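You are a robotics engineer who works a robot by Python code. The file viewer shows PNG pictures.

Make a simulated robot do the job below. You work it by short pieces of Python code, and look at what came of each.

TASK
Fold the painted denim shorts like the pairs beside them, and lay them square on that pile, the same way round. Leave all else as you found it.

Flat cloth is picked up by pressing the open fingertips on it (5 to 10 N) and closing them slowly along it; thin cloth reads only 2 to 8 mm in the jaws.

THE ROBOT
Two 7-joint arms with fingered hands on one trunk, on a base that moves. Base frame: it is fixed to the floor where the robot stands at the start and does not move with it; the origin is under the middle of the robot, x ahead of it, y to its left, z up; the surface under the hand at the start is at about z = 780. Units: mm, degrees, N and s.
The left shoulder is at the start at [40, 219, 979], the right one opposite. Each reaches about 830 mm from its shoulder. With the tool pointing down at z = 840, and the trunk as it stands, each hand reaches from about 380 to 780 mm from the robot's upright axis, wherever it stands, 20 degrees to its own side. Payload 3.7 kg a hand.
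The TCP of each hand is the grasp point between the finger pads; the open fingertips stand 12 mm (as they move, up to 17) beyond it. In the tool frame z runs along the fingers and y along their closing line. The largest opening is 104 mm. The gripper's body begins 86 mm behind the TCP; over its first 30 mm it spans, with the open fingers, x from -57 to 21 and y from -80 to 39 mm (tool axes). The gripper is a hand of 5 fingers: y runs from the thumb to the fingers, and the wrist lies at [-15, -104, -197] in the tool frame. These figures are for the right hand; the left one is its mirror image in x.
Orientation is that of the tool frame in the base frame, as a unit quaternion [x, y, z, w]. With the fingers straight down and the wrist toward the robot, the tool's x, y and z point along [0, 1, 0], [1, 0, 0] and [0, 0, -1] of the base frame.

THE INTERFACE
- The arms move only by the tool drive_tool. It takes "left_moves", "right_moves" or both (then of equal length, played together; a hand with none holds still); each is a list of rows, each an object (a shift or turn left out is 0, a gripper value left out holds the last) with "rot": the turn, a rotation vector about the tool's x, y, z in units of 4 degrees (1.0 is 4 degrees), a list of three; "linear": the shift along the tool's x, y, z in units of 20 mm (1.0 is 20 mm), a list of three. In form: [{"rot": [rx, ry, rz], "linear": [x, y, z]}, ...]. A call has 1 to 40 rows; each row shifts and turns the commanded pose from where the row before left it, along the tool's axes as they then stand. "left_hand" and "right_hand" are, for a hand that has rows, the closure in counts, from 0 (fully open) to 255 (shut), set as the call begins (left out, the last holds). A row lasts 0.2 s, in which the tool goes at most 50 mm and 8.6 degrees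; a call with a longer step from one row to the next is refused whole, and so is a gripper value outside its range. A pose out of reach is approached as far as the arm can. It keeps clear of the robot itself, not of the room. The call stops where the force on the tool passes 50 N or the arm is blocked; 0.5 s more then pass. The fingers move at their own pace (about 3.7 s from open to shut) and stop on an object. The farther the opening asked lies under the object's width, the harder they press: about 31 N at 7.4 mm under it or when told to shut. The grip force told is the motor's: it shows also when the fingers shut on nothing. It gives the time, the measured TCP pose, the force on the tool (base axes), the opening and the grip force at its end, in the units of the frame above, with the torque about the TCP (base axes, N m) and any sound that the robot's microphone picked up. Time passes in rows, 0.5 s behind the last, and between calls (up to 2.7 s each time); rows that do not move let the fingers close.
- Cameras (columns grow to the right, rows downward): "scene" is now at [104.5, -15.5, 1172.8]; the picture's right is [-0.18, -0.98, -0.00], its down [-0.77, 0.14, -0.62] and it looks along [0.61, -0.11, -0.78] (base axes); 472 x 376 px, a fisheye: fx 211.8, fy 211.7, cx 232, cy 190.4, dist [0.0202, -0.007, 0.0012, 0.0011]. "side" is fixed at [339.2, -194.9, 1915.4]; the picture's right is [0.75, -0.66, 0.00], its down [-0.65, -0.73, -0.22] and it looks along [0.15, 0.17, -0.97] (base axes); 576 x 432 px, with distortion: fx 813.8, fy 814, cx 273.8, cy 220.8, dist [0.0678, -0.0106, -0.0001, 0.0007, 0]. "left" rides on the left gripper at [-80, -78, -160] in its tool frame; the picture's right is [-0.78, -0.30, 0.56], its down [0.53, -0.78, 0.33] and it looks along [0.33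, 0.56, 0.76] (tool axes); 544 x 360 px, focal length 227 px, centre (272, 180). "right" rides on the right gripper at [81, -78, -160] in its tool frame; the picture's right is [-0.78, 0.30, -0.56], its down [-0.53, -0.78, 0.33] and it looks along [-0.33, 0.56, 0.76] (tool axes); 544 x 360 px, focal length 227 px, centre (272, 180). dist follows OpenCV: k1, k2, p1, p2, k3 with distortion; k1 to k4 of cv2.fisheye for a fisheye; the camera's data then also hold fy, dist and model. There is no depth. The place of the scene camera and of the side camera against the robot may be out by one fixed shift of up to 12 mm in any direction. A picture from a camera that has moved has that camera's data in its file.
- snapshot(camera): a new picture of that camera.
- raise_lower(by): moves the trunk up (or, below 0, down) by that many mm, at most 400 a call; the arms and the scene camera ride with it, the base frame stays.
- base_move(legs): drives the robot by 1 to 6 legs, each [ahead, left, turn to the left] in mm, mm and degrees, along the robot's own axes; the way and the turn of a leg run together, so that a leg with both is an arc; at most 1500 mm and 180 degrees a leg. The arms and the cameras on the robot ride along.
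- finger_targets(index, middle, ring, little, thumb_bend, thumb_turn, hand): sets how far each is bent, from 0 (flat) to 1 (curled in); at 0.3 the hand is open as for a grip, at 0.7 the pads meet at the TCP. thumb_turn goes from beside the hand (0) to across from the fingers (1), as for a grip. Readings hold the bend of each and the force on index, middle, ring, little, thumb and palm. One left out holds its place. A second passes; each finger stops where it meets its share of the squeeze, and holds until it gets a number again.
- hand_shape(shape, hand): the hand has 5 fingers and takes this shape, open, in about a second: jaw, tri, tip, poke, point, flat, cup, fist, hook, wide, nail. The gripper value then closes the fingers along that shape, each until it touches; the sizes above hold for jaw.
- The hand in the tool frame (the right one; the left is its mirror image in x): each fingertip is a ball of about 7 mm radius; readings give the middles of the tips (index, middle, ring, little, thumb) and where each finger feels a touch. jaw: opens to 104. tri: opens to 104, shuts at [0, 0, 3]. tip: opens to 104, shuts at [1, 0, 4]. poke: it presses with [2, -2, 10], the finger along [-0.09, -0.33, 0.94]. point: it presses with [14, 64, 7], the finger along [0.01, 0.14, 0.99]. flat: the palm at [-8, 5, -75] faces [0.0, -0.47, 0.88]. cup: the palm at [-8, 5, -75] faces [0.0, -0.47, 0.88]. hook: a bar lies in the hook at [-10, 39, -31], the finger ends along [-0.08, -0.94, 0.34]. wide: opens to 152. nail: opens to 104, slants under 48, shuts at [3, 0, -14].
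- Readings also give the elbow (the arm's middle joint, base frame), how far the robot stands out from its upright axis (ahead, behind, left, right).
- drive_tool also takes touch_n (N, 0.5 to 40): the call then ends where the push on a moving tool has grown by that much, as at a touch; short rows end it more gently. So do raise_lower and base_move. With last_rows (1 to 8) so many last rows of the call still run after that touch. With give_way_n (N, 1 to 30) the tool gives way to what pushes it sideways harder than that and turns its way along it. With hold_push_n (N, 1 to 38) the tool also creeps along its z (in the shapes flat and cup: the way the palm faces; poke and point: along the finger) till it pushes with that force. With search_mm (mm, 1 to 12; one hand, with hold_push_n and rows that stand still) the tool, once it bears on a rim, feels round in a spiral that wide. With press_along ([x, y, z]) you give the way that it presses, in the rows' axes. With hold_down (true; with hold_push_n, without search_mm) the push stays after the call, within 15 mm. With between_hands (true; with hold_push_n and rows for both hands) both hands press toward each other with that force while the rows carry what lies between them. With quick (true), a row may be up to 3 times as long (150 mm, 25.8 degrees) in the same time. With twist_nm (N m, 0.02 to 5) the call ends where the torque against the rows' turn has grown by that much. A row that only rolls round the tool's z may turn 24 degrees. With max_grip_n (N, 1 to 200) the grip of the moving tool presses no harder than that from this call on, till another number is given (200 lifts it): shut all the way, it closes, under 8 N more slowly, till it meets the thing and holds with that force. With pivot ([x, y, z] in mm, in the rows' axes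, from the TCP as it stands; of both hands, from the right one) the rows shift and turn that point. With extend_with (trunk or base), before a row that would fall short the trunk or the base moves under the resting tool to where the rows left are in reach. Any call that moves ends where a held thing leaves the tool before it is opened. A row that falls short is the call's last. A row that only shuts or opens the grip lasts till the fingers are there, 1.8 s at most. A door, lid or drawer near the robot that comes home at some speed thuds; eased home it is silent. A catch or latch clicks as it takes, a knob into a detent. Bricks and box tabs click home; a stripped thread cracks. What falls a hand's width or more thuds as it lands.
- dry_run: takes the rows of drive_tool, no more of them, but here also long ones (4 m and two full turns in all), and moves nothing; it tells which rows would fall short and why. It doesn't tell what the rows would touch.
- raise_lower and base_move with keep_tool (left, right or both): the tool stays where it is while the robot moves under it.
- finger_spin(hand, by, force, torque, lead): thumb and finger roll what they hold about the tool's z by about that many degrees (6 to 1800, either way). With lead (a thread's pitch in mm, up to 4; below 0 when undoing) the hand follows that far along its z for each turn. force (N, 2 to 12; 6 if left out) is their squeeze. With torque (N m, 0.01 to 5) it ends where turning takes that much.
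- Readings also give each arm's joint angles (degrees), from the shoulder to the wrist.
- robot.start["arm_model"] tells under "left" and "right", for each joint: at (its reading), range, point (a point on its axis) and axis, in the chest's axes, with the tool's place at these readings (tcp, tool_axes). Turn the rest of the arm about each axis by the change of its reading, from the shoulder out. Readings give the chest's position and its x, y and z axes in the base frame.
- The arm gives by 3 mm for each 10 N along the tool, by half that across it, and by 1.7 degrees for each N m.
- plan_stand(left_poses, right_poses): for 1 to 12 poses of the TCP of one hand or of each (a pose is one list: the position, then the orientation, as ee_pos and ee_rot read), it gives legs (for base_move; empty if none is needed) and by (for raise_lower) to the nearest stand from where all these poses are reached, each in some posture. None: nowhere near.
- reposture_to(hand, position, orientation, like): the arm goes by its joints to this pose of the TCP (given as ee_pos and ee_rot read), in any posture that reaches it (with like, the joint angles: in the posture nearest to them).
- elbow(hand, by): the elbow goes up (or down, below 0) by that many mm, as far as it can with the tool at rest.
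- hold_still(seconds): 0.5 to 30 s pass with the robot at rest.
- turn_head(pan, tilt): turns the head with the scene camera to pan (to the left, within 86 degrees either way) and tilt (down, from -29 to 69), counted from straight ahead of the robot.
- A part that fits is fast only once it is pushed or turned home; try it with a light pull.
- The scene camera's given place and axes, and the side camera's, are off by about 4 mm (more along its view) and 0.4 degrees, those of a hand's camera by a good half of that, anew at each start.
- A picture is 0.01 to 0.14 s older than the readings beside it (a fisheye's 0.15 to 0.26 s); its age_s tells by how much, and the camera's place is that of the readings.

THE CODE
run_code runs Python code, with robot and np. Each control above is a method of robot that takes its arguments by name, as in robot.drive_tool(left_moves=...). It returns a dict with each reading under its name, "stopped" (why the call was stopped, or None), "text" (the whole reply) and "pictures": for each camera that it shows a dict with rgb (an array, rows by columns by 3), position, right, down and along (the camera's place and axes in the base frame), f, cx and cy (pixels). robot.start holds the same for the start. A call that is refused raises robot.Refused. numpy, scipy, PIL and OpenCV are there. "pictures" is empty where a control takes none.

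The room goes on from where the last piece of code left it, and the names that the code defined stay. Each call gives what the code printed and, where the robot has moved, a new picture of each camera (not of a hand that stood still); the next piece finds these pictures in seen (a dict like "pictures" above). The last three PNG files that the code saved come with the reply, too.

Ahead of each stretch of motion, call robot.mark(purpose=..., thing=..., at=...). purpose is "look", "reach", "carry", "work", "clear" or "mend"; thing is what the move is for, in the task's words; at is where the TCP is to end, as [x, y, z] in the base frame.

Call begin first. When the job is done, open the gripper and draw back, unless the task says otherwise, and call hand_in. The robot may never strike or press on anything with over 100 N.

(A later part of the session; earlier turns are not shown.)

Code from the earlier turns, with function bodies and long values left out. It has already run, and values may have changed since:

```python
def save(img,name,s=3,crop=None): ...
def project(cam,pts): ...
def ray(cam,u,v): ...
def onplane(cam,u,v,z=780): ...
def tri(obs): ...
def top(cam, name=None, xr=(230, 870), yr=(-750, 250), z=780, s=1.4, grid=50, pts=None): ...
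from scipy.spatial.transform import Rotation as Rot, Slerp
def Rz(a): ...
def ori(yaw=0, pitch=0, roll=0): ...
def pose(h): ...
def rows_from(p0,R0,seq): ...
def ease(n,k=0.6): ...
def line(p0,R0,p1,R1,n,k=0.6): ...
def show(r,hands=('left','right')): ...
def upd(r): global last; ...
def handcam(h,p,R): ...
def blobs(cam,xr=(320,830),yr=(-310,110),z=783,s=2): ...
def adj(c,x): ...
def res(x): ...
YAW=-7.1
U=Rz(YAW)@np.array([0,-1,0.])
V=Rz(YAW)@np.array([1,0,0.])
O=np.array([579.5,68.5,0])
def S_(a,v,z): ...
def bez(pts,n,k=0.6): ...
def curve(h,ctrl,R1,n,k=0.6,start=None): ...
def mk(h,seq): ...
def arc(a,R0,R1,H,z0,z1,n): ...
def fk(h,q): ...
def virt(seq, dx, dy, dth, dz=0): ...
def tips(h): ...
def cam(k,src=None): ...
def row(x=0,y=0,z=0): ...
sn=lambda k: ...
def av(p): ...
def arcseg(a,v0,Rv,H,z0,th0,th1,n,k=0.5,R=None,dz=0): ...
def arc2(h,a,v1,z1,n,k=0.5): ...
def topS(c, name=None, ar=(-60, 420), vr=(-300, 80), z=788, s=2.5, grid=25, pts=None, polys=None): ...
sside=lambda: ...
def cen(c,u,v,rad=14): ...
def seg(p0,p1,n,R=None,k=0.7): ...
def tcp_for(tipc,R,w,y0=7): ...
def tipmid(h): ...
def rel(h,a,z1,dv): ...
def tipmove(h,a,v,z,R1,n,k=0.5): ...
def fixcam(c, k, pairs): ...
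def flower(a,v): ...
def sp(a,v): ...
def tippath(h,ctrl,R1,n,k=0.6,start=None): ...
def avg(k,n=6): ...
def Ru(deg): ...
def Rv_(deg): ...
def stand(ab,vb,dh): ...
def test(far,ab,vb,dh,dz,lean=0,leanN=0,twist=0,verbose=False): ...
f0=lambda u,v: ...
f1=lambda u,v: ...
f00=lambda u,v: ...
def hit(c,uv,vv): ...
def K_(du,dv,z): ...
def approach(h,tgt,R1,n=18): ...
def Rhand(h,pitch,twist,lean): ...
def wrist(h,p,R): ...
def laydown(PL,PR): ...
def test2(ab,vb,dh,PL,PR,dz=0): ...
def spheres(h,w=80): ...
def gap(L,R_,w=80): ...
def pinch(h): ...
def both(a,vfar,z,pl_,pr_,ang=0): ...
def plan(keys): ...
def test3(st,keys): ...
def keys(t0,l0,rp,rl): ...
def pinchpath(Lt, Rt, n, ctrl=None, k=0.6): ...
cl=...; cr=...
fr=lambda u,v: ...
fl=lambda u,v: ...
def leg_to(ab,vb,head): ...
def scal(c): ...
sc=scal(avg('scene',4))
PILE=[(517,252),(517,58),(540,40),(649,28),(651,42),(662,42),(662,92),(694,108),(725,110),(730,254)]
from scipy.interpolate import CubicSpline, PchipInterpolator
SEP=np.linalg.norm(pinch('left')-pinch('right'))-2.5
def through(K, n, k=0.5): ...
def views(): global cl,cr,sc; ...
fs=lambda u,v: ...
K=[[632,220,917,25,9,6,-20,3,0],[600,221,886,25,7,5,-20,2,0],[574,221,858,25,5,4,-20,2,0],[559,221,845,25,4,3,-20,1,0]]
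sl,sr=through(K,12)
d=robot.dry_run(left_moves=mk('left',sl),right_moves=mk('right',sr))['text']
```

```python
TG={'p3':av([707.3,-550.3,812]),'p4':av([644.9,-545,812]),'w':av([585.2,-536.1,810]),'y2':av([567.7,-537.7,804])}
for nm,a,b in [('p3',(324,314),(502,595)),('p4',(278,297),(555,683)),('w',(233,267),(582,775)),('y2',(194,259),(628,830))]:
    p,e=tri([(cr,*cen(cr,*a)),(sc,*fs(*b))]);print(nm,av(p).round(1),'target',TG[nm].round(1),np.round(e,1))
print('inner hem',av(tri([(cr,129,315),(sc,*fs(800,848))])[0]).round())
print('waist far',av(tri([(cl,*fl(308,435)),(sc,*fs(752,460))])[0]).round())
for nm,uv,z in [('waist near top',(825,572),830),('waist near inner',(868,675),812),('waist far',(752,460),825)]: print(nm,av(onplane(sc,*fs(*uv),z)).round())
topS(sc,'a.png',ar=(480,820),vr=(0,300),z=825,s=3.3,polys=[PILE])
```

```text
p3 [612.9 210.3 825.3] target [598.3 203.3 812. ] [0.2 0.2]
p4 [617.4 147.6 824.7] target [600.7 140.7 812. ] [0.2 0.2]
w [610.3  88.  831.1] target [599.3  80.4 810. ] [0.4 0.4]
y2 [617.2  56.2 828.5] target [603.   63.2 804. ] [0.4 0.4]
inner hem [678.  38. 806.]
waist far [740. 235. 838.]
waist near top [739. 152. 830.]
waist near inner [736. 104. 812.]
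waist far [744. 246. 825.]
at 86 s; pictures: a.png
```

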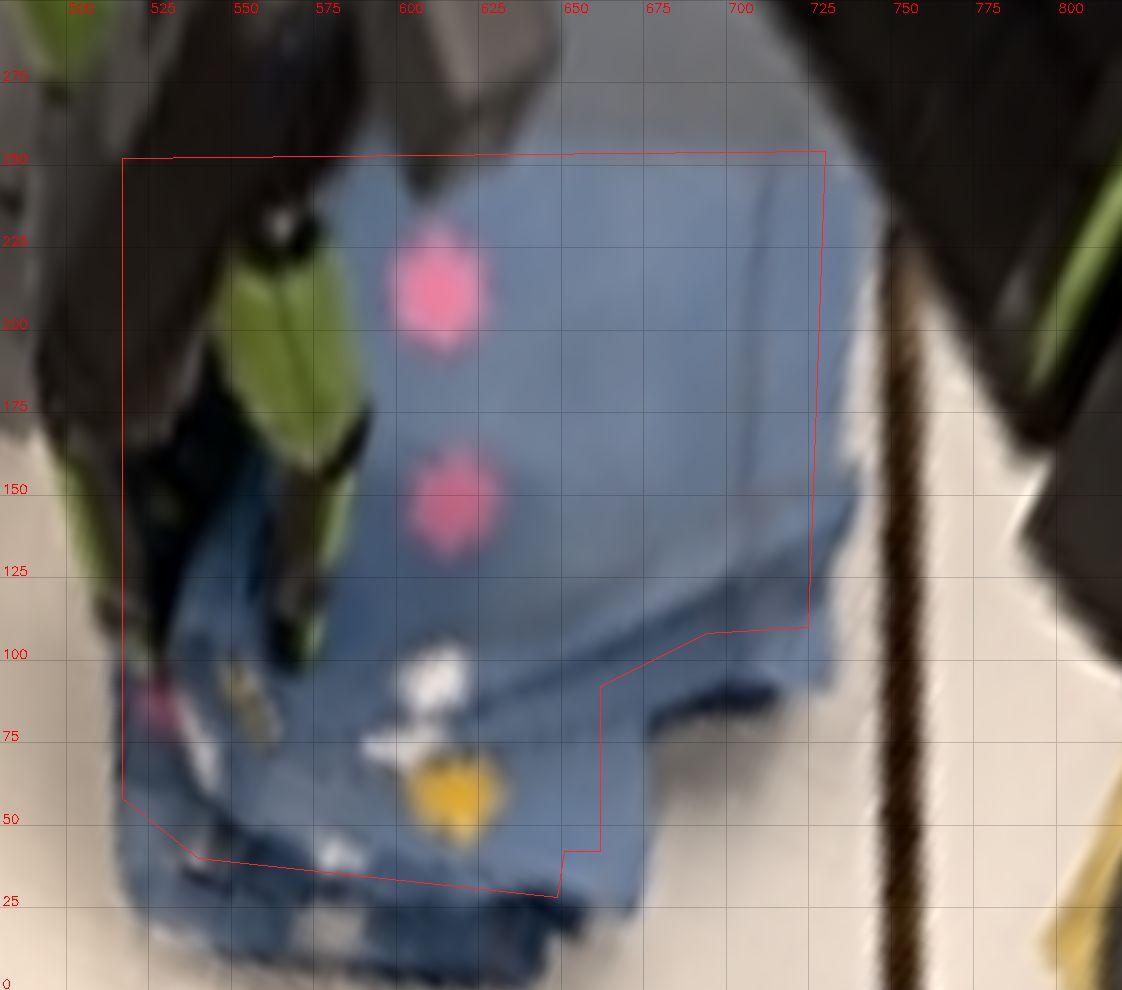

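```python
K=[[559,220.5,845,25,4,3,-20,1,0],[552,219,840.5,25,3,2.5,-20,1,0],[544.5,217.5,838.5,25,3,2,-20,1,0]]
sl,sr=through(K,5)
K2=[[544.5,217.5,838.5,25,3,2,-20,1,0],[533,217.5,840.5,25,3,2,-20,1,0],[520,217.5,844,25,3,2,-20,1,0]]
l2,r2=through(K2,9,k=0.2)
print(gap(l2,r2,50))
d=robot.dry_run(left_moves=mk('left',sl+l2),right_moves=mk('right',sr+r2))['text'];print(d.split('\nleft fing')[0])
if d.startswith('every'):
    r=upd(robot.drive_tool(left_moves=mk('left',sl),right_moves=mk('right',sr)));show(r)
    cr,sc=sn('right'),scal(avg('scene',2))
    topS(cr,'b.png',ar=(480,820),vr=(0,300),z=825,s=3.3,polys=[PILE],pts=[S_(*t) for t in TG.values()]);topS(sc,'a.png',ar=(480,820),vr=(0,300),z=825,s=3.3,polys=[PILE],pts=[S_(*t) for t in TG.values()])
```

```text
[34. 34. 34. 34. 34. 34. 34. 34. 34.]
every row is in reach
t 87.9 stopped: None
left [726.1, -503.5, 843.6] y [-0.08 -0.9   0.42] z [ 0.01 -0.42 -0.91] F [-0.5, -1.1, 0.5] open 0.0 grip 31.0 ff [0.1, 0.0, 0.0, 0.1, 0.1, 0.0] 
   j [63.6, 25.3, -45.6, 44.1, 107.9, -65.8, -74.9] elb [490.1, -183.0, 980.0]
right [596.4, -487.3, 843.4] y [ 0.12  0.93 -0.34] z [-0.03 -0.34 -0.94] F [0.5, -0.1, 0.1] open 4.3 grip 30.8 ff [0.0, 0.0, 0.0, 0.0, 0.0, 0.0] 
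   j [84.4, -12.4, -83.9, 37.8, 94.9, -80.2, -58.6] elb [327.9, -628.9, 1069.9]
at 88 s; pictures: scene, right, left, side, b.png, a.png
```

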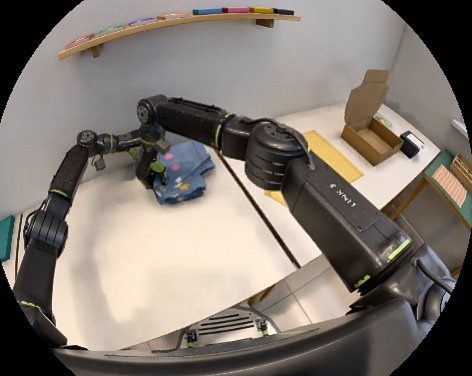

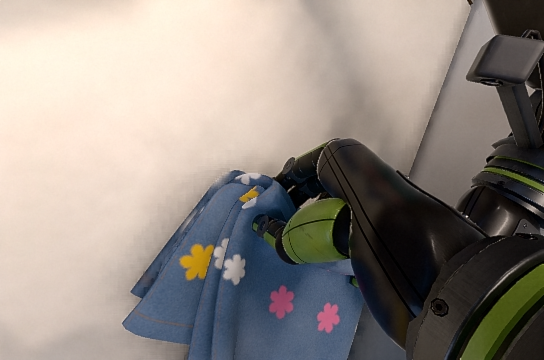

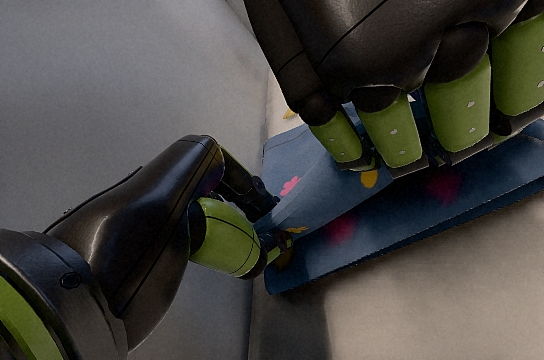

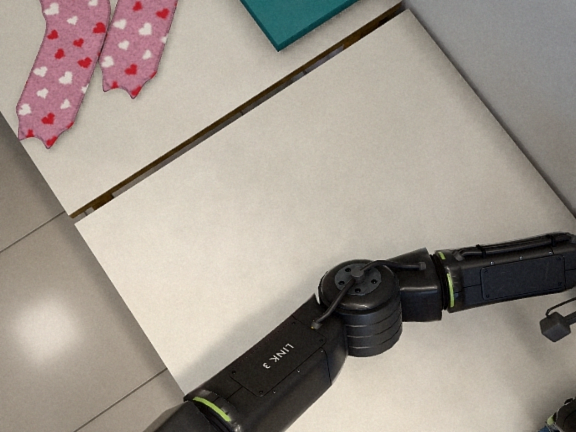

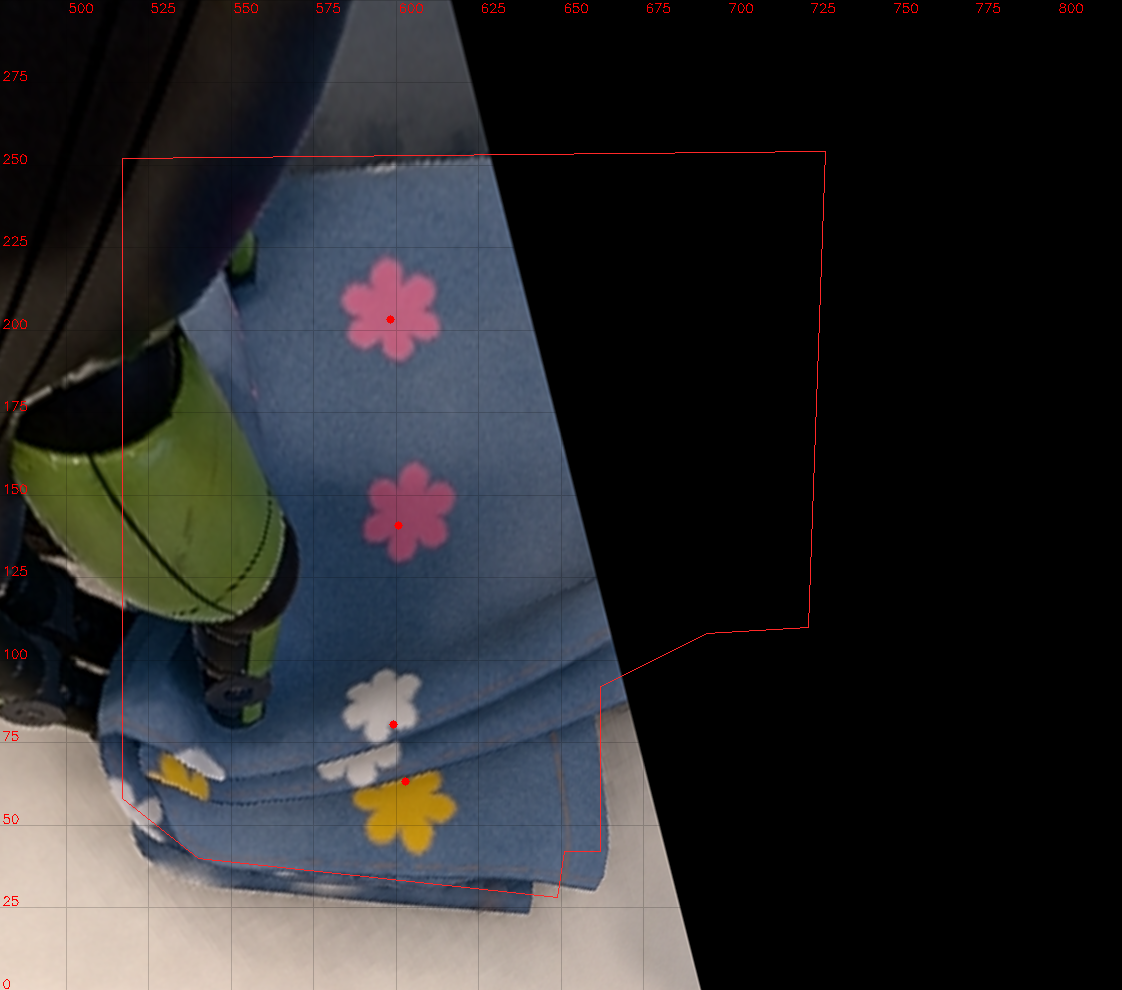

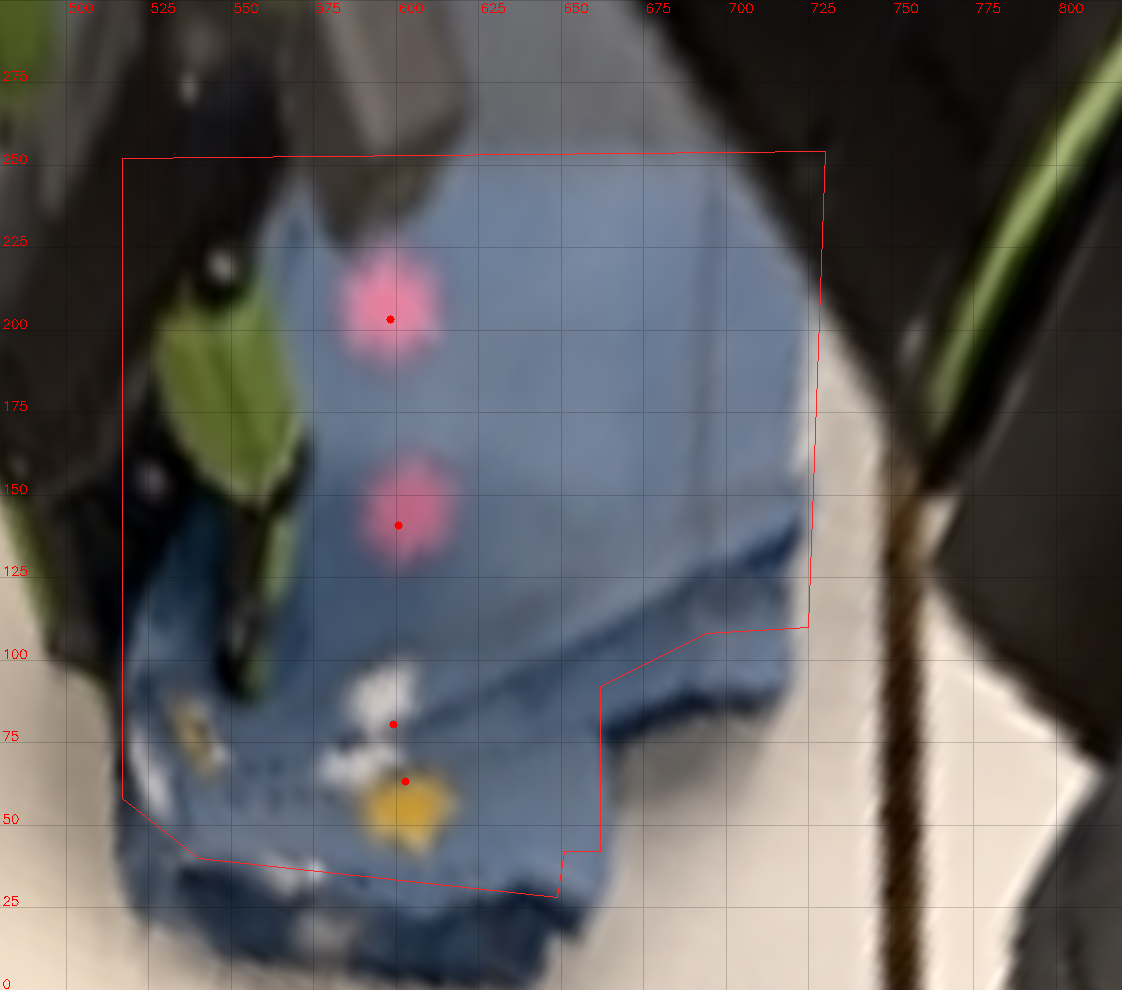

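```python
robot.mark(purpose='clear',thing='folded denim shorts on the pile',at=[float(x) for x in l2[-1][0].round()])
r=upd(robot.drive_tool(left_moves=mk('left',l2),right_moves=mk('right',r2),left_hand=130,right_hand=130));show(r)
print([av(t).round().tolist() for t in tips('left')],[av(t).round().tolist() for t in tips('right')])
views()
```

```text
t 90.1 stopped: None
left [728.9, -479.0, 849.9] y [-0.08 -0.9   0.43] z [-0.   -0.43 -0.9 ] F [-0.4, -0.4, 0.4] open 50.5 grip 0.1 ff [0.1, 0.1, 0.0, 0.0, 0.1, 0.0] 
   j [62.8, 28.1, -44.1, 45.8, 108.8, -68.0, -75.0] elb [489.0, -165.8, 978.9]
right [599.1, -462.3, 849.2] y [ 0.12  0.93 -0.34] z [-0.03 -0.34 -0.94] F [0.0, 0.1, 0.3] open 51.0 grip 0.1 ff [0.0, 0.0, 0.0, 0.0, 0.0, 0.0] 
   j [85.0, -16.9, -83.3, 33.5, 94.5, -80.5, -58.3] elb [331.0, -605.1, 1074.1]
[[556.0, 211.0, 860.0], [555.0, 228.0, 860.0], [553.0, 244.0, 865.0], [549.0, 259.0, 878.0], [496.0, 216.0, 833.0]] [[495.0, 79.0, 835.0], [495.0, 96.0, 835.0], [493.0, 114.0, 838.0], [487.0, 127.0, 848.0], [557.0, 85.0, 858.0]]
pinches [519.4 217.3 844.1] [519.2  84.1 844.2]
at 90 s; pictures: scene, right, left, side, a.png, b.png, c.png
```

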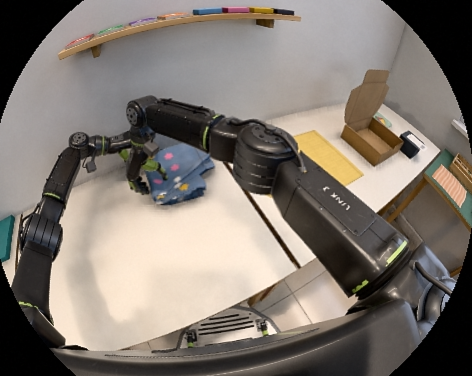

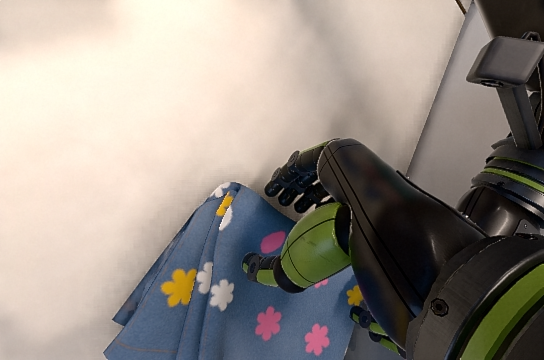

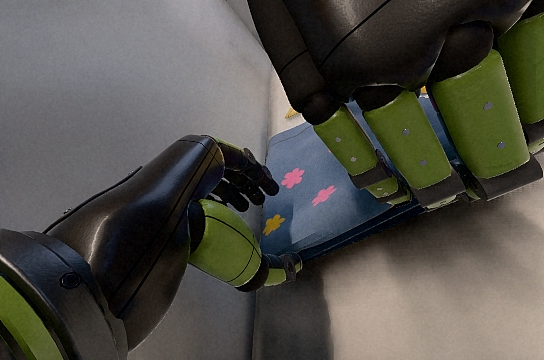

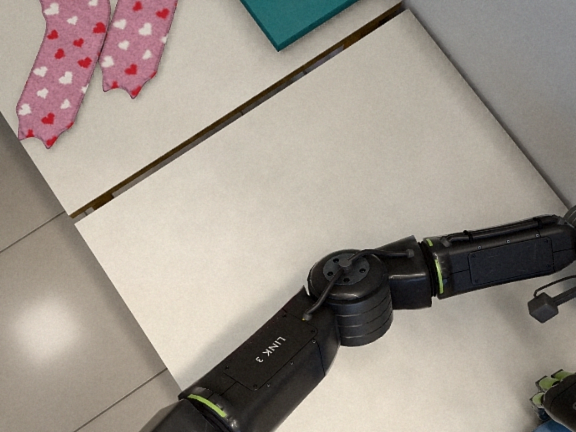

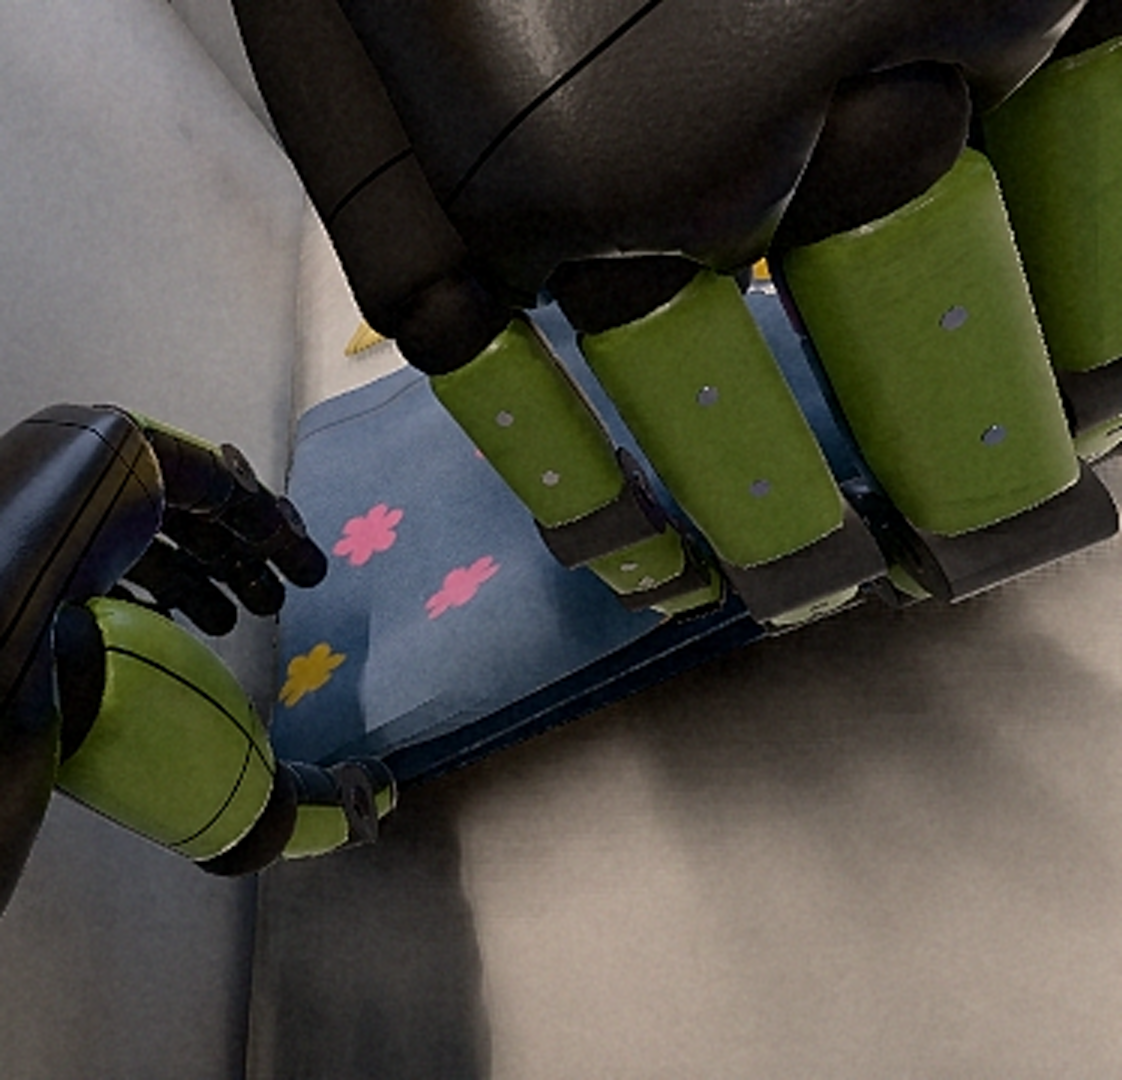

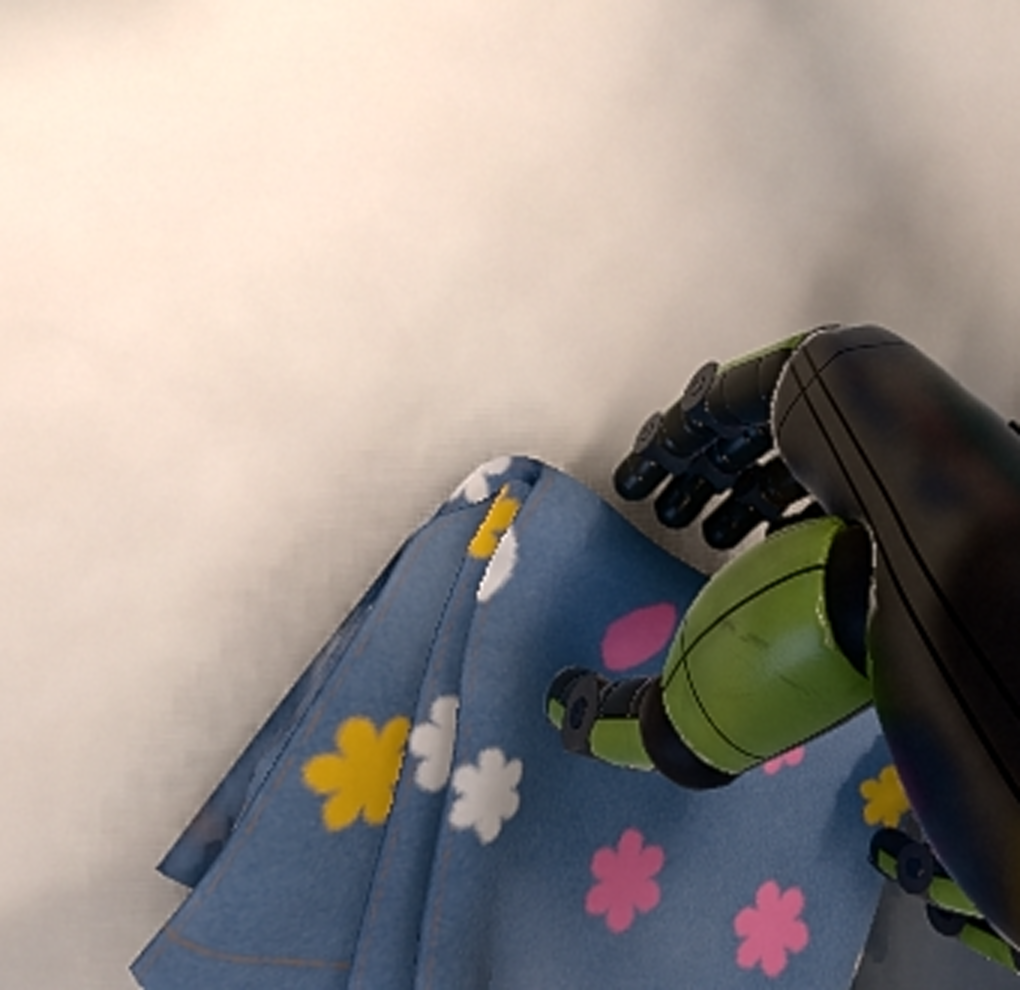

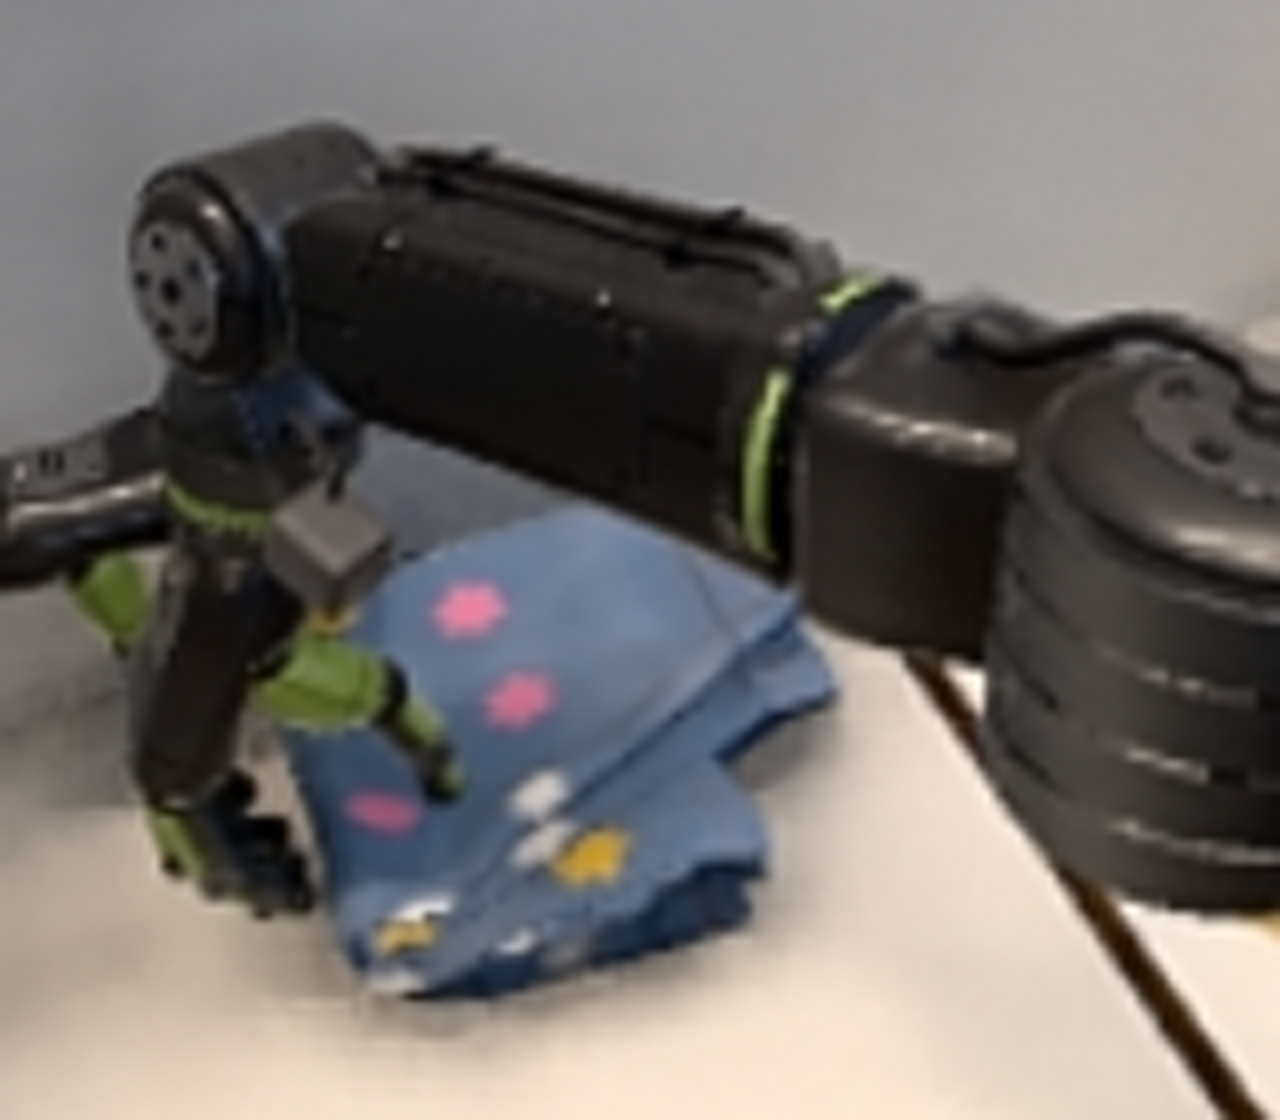

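```python
def away(h,ctrl,R1,n):
    p0,R0=pose(h);ps=bez([p0]+ctrl,n,0.6);s=Slerp([0,1],Rot.from_matrix([R0,R1]))
    ts=np.clip((np.arange(1,n+1)-2)/(n-2),0,1);ts=0.5*ts+0.5*(1-np.cos(np.pi*ts))/2
    return [(p,s(min(t,1)).as_matrix()) for p,t in zip(ps,ts)]
n=23
pl,pr=pose('left')[0],pose('right')[0]
sl=away('left',[pl+[0,0,90]-U*25,S_(400,120,960),S_(380,10,950)],ori(YAW-25),n)
sr=away('right',[pr+[0,0,90]-V*15,S_(640,0,950),S_(700,5,915)],ori(YAW-22),n)
print(gap(sl,sr,100));ml,mr=mk('left',sl),mk('right',sr);print(max(np.linalg.norm(m['rot'])*4 for m in ml+mr))
cl_,rl=spheres('left',104);print('left to wall',round(min((302-((p+cl_@R.T-O)@V+rl)).min() for p,R in sl)))
d=robot.dry_run(left_moves=ml,right_moves=mr)['text'];print(d.split('\nleft fing')[0])
if d.startswith('every') and gap(sl,sr,100).min()>15:
    robot.mark(purpose='clear',thing='folded denim shorts on the pile',at=[float(x) for x in sr[-1][0].round()])
    r=upd(robot.drive_tool(left_moves=ml,right_moves=mr,left_hand=0,right_hand=0));show(r)
    cr,sc=avg('right',3),scal(avg('scene',3))
    save(cr['rgb'],'c.png',4,(0,0,330,290))
    topS(cr,'b.png',ar=(470,790),vr=(0,300),z=825,s=3.3,polys=[PILE],pts=[S_(*t) for t in TG.values()]);save(sc['rgb'],'a.png',10,(130,110,240,220))
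```

```text
[ 34.  35.  35.  33.  32.  34.  37.  45.  38.  40.  57.  71.  85. 105.
 123. 122. 122. 123. 125. 128. 131. 134. 136.]
6.915570863956207
left to wall 25
every row is in reach
t 95.2 stopped: None
left [542.9, -309.8, 950.6] y [ 0.85 -0.53  0.  ] z [ 0.01  0.   -1.  ] F [0.3, -0.2, 0.1] open 97.7 grip 0.0 ff [0.1, 0.0, 0.1, 0.0, 0.1, 0.0] 
   j [69.0, 70.8, -54.0, 134.0, 66.7, -83.3, 51.2] elb [421.0, 36.0, 1065.1]
right [496.2, -626.9, 914.8] y [ 0.87 -0.49  0.01] z [ 0.01 -0.   -1.  ] F [-0.1, 0.5, 0.3] open 96.6 grip 0.1 ff [0.1, 0.0, 0.1, 0.1, 0.0, 0.0] 
   j [94.2, 28.8, -91.8, 110.8, 56.0, -87.2, 88.3] elb [221.1, -825.2, 1117.3]
at 98 s; pictures: scene, right, left, side, c.png, b.png, a.png
```

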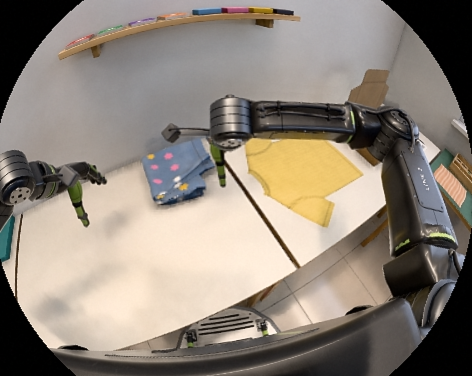

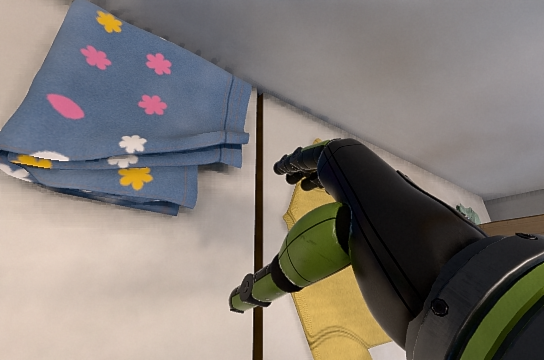

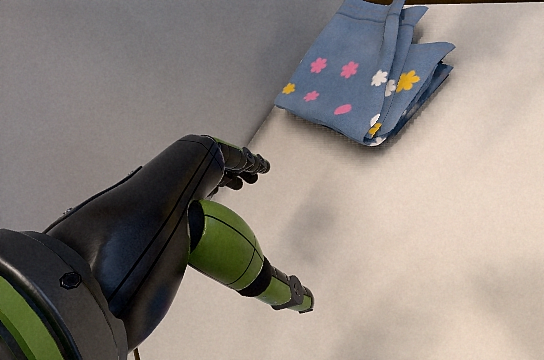

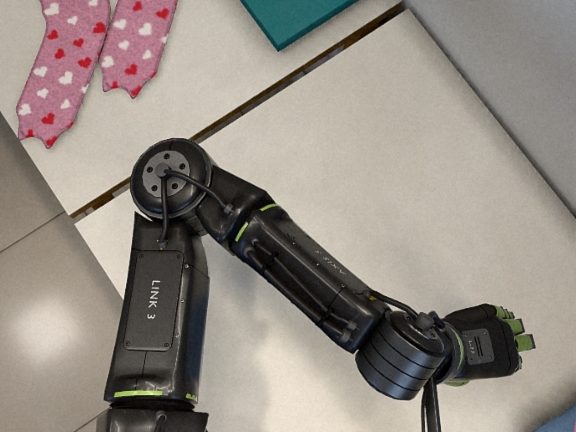

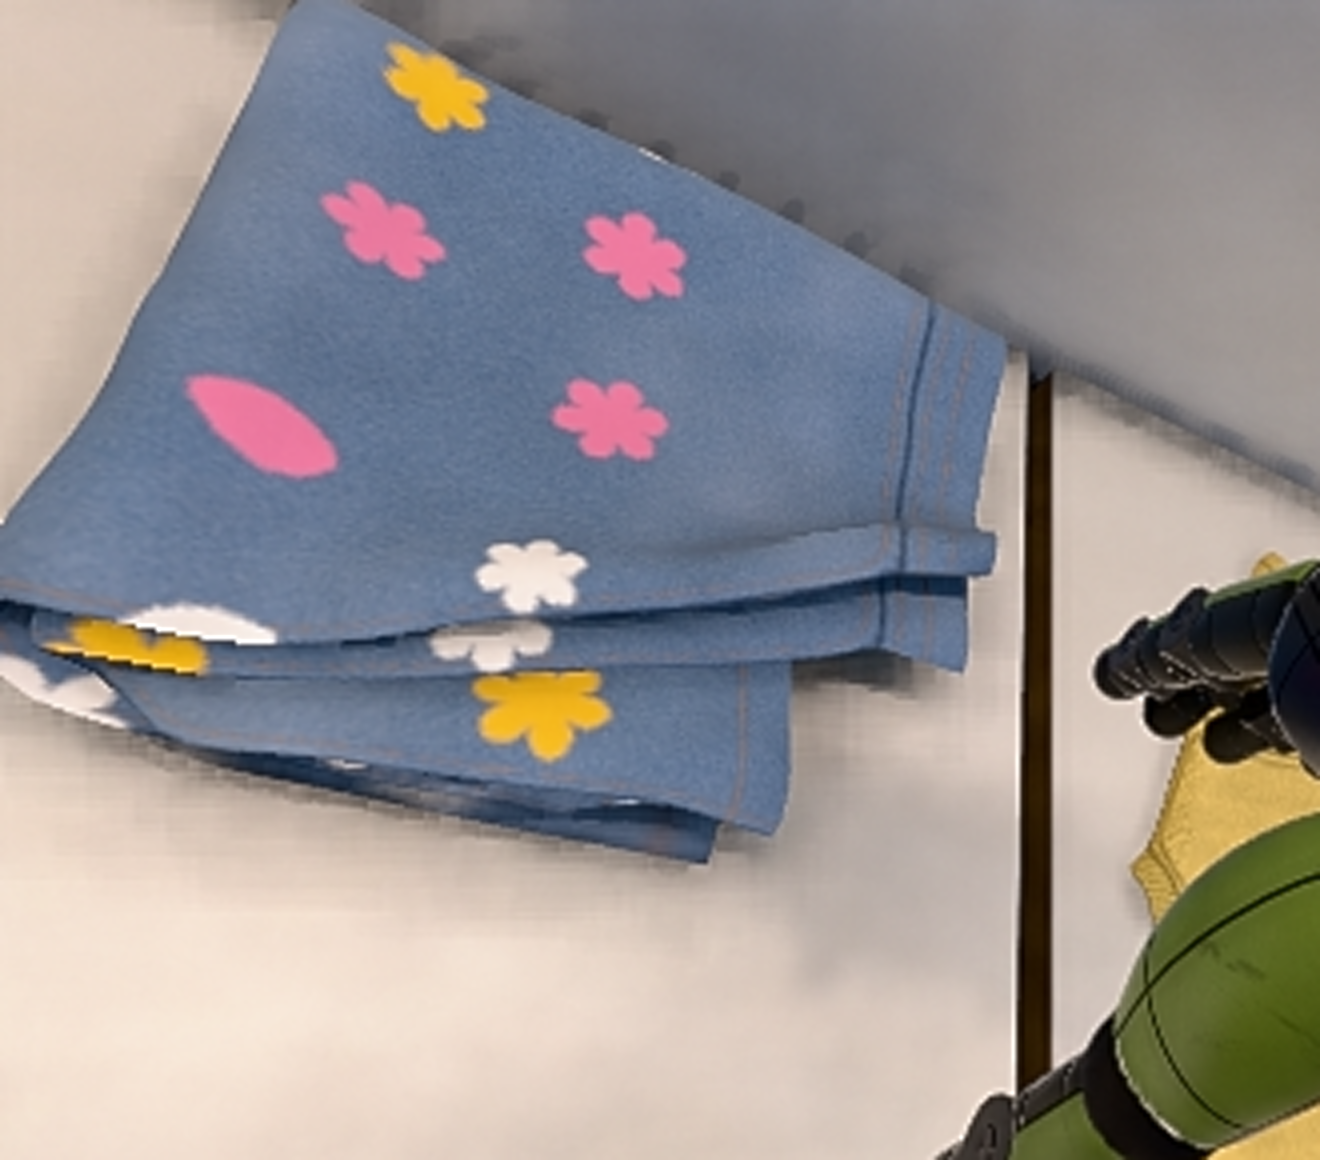

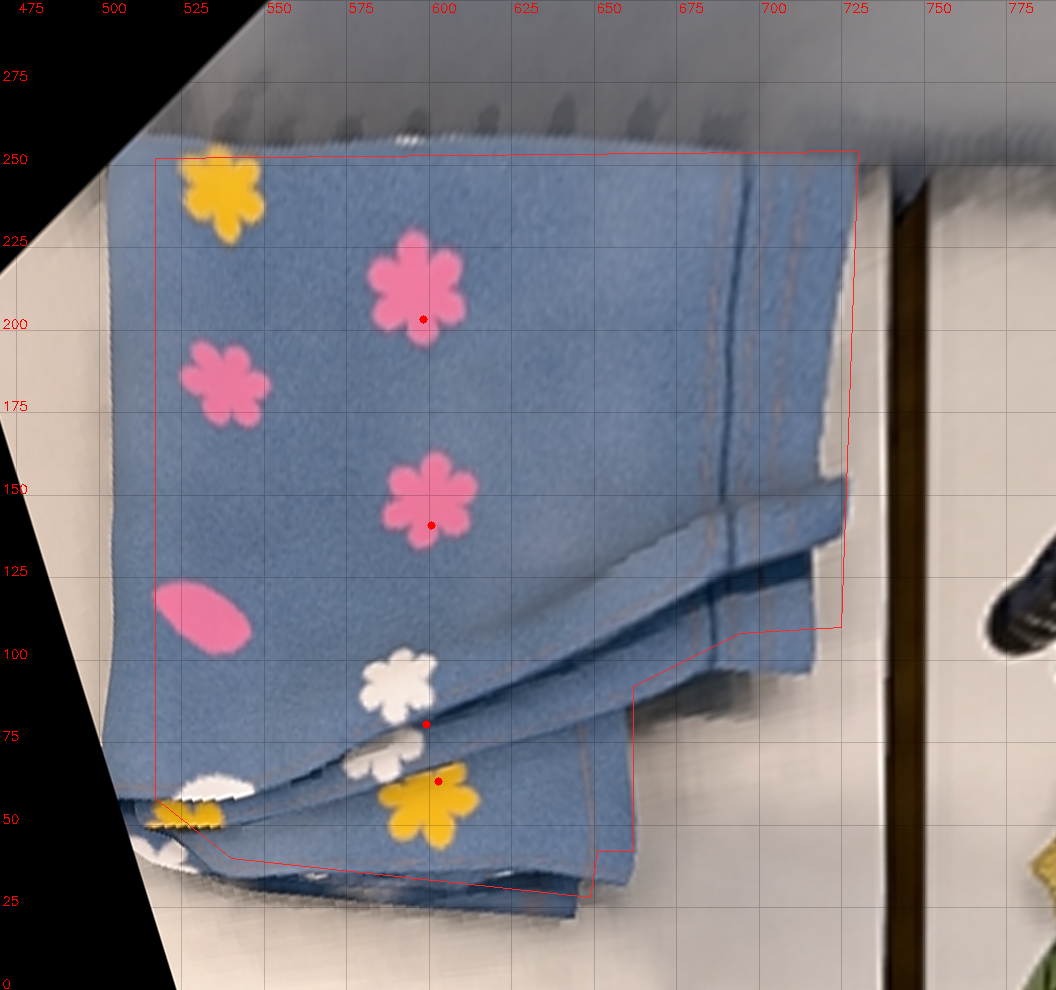

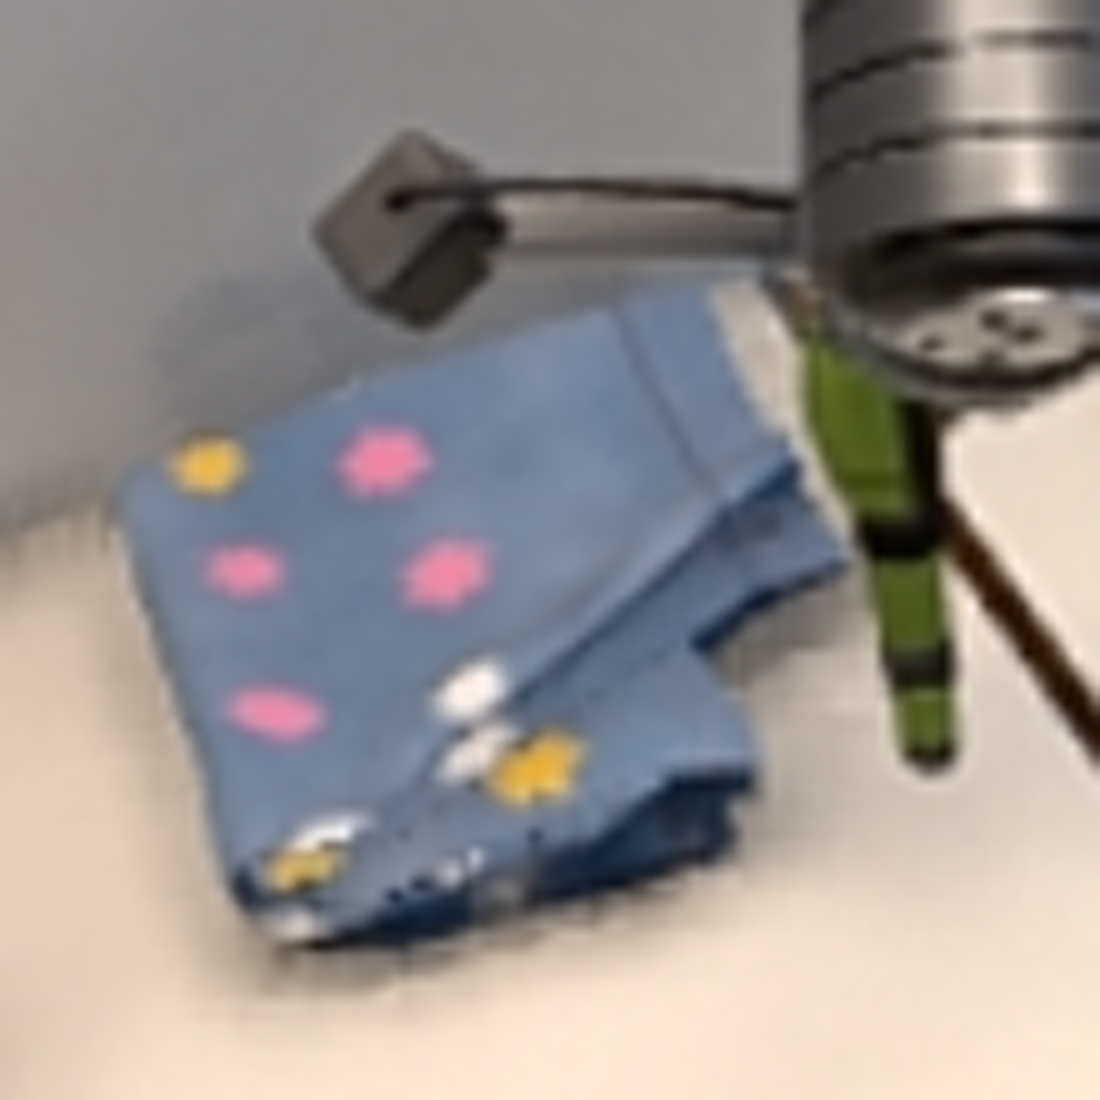

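```python
cl=avg('left',4);cr=avg('right',4)
TG2={'y':(av([741.2,-495,812.8]),(109,22),(289,89),(208,465)),'p1':(av([684.4,-487.2,813]),(96,57),(311,96),(246,570)),'leaf':(av([613.2,-475,812]),(66,106),(343,110),(276,713)),'p3':(TG['p3'],(159,64),(319,65),(385,460)),'p4':(TG['p4'],(152,105),(349,70),(447,574)),'w':(TG['w'],(133,144),(379,78),(472,692)),'y2':(TG['y2'],(135,179),(408,80),(537,768))}
f10=lambda u,v:(130+u/10-.45,110+v/10-.45)
for nm,(t,a,b,c) in TG2.items():
    p,e=tri([(cr,*cen(cr,*a)),(cl,*cen(cl,*b)),(sc,*f10(*c))]);print(nm,av(p).round(1),'off',(av(p)-t).round(1),np.round(e,1))
print('curl edge at band seam',av(tri([(cr,903/4,571/4),(sc,*f10(725,505))])[0]).round())
print('curl corner',av(tri([(cr,994/4,573/4),(sc,*f10(795,462))])[0]).round())
print('inner waist corner',av(tri([(cr,963/4,670/4),(sc,*f10(848,568)),(cl,428,8)])[0]).round())
print('pile hem corner',av(tri([(cr,708/4,862/4),(cl,453,68)])[0]).round())
save(cl['rgb'],'a.png',6,(260,0,470,160));save(cr['rgb'],'b.png',10,(140,100,270,190))
```

```text
y [540.6 223.2 841.1] off [ 1.4 -7.  28.3] [0.7 1.6 2.3]
p1 [541.4 169.7 838.5] off [ 2.9 -3.1 25.5] [1.4 1.7 3. ]
leaf [536.  100.9 841.5] off [ 0.8  0.3 29.5] [2.  1.8 3.1]
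p3 [596.2 197.7 838.2] off [-2.  -5.6 26.2] [0.9 1.9 2.6]
p4 [600.2 138.  835.9] off [-0.6 -2.7 23.9] [1.8 1.8 3.1]
w [591.9  81.  841.7] off [-7.4  0.6 31.7] [2.5 2.2 3.6]
y2 [600.8  54.3 828.8] off [-2.2 -8.9 24.8] [1.5 2.6 2.7]
curl edge at band seam [689. 121. 835.]
curl corner [718. 127. 839.]
inner waist corner [719.  95. 822.]
pile hem corner [648.  24. 809.]
at 102 s; pictures: a.png, b.png
```

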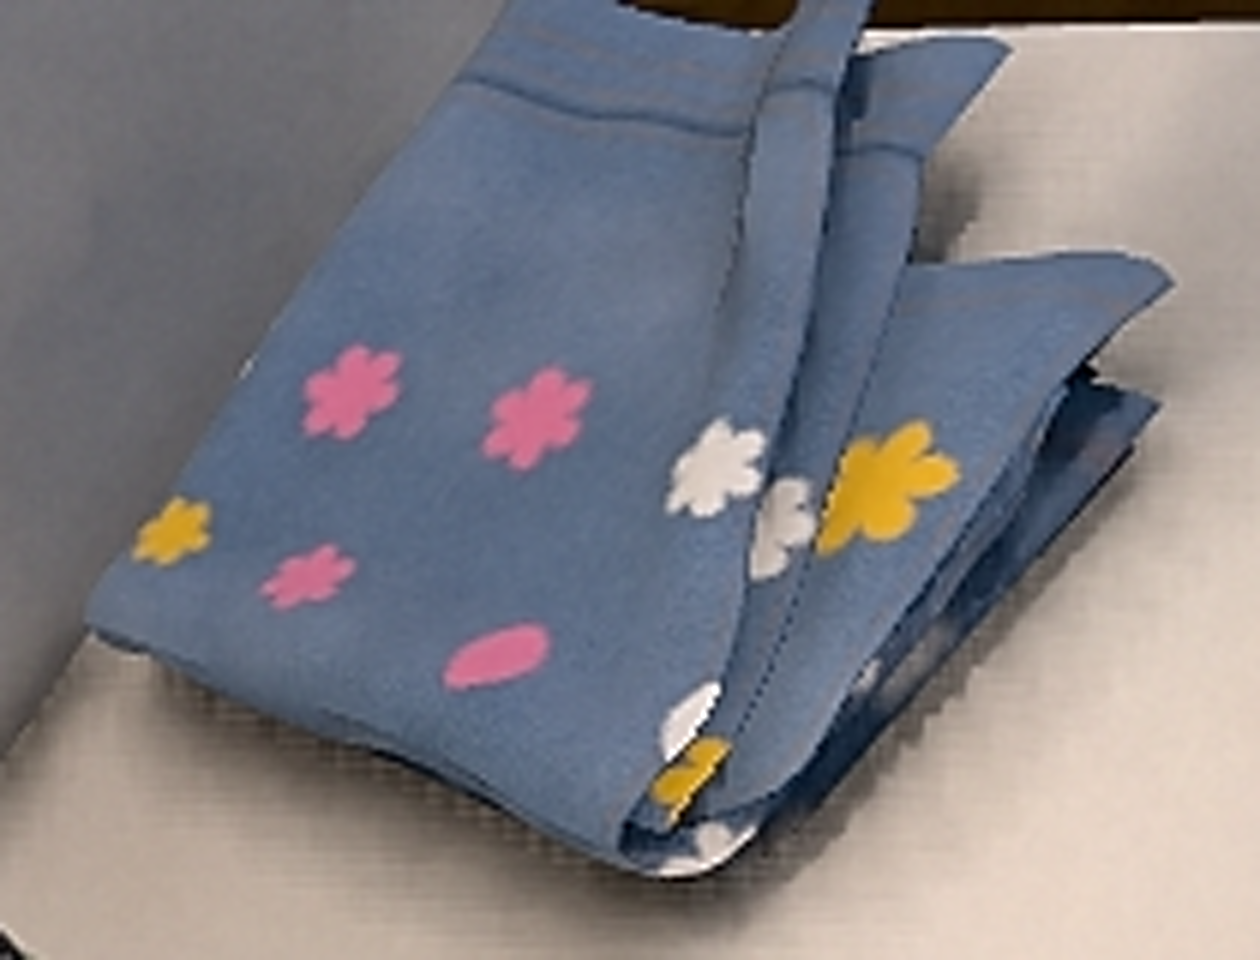

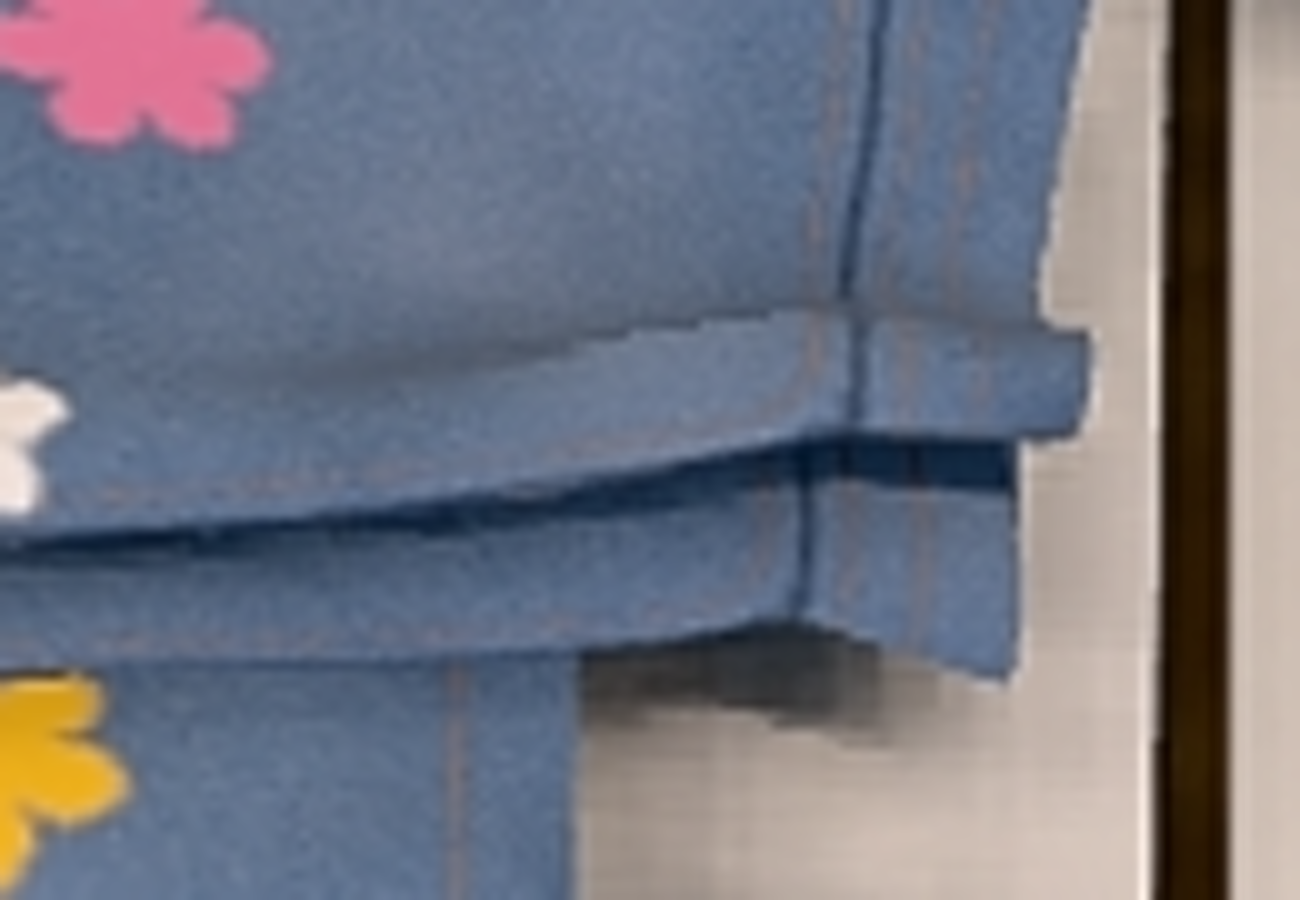

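Request:
hand_in()

```text
Handed in.
```

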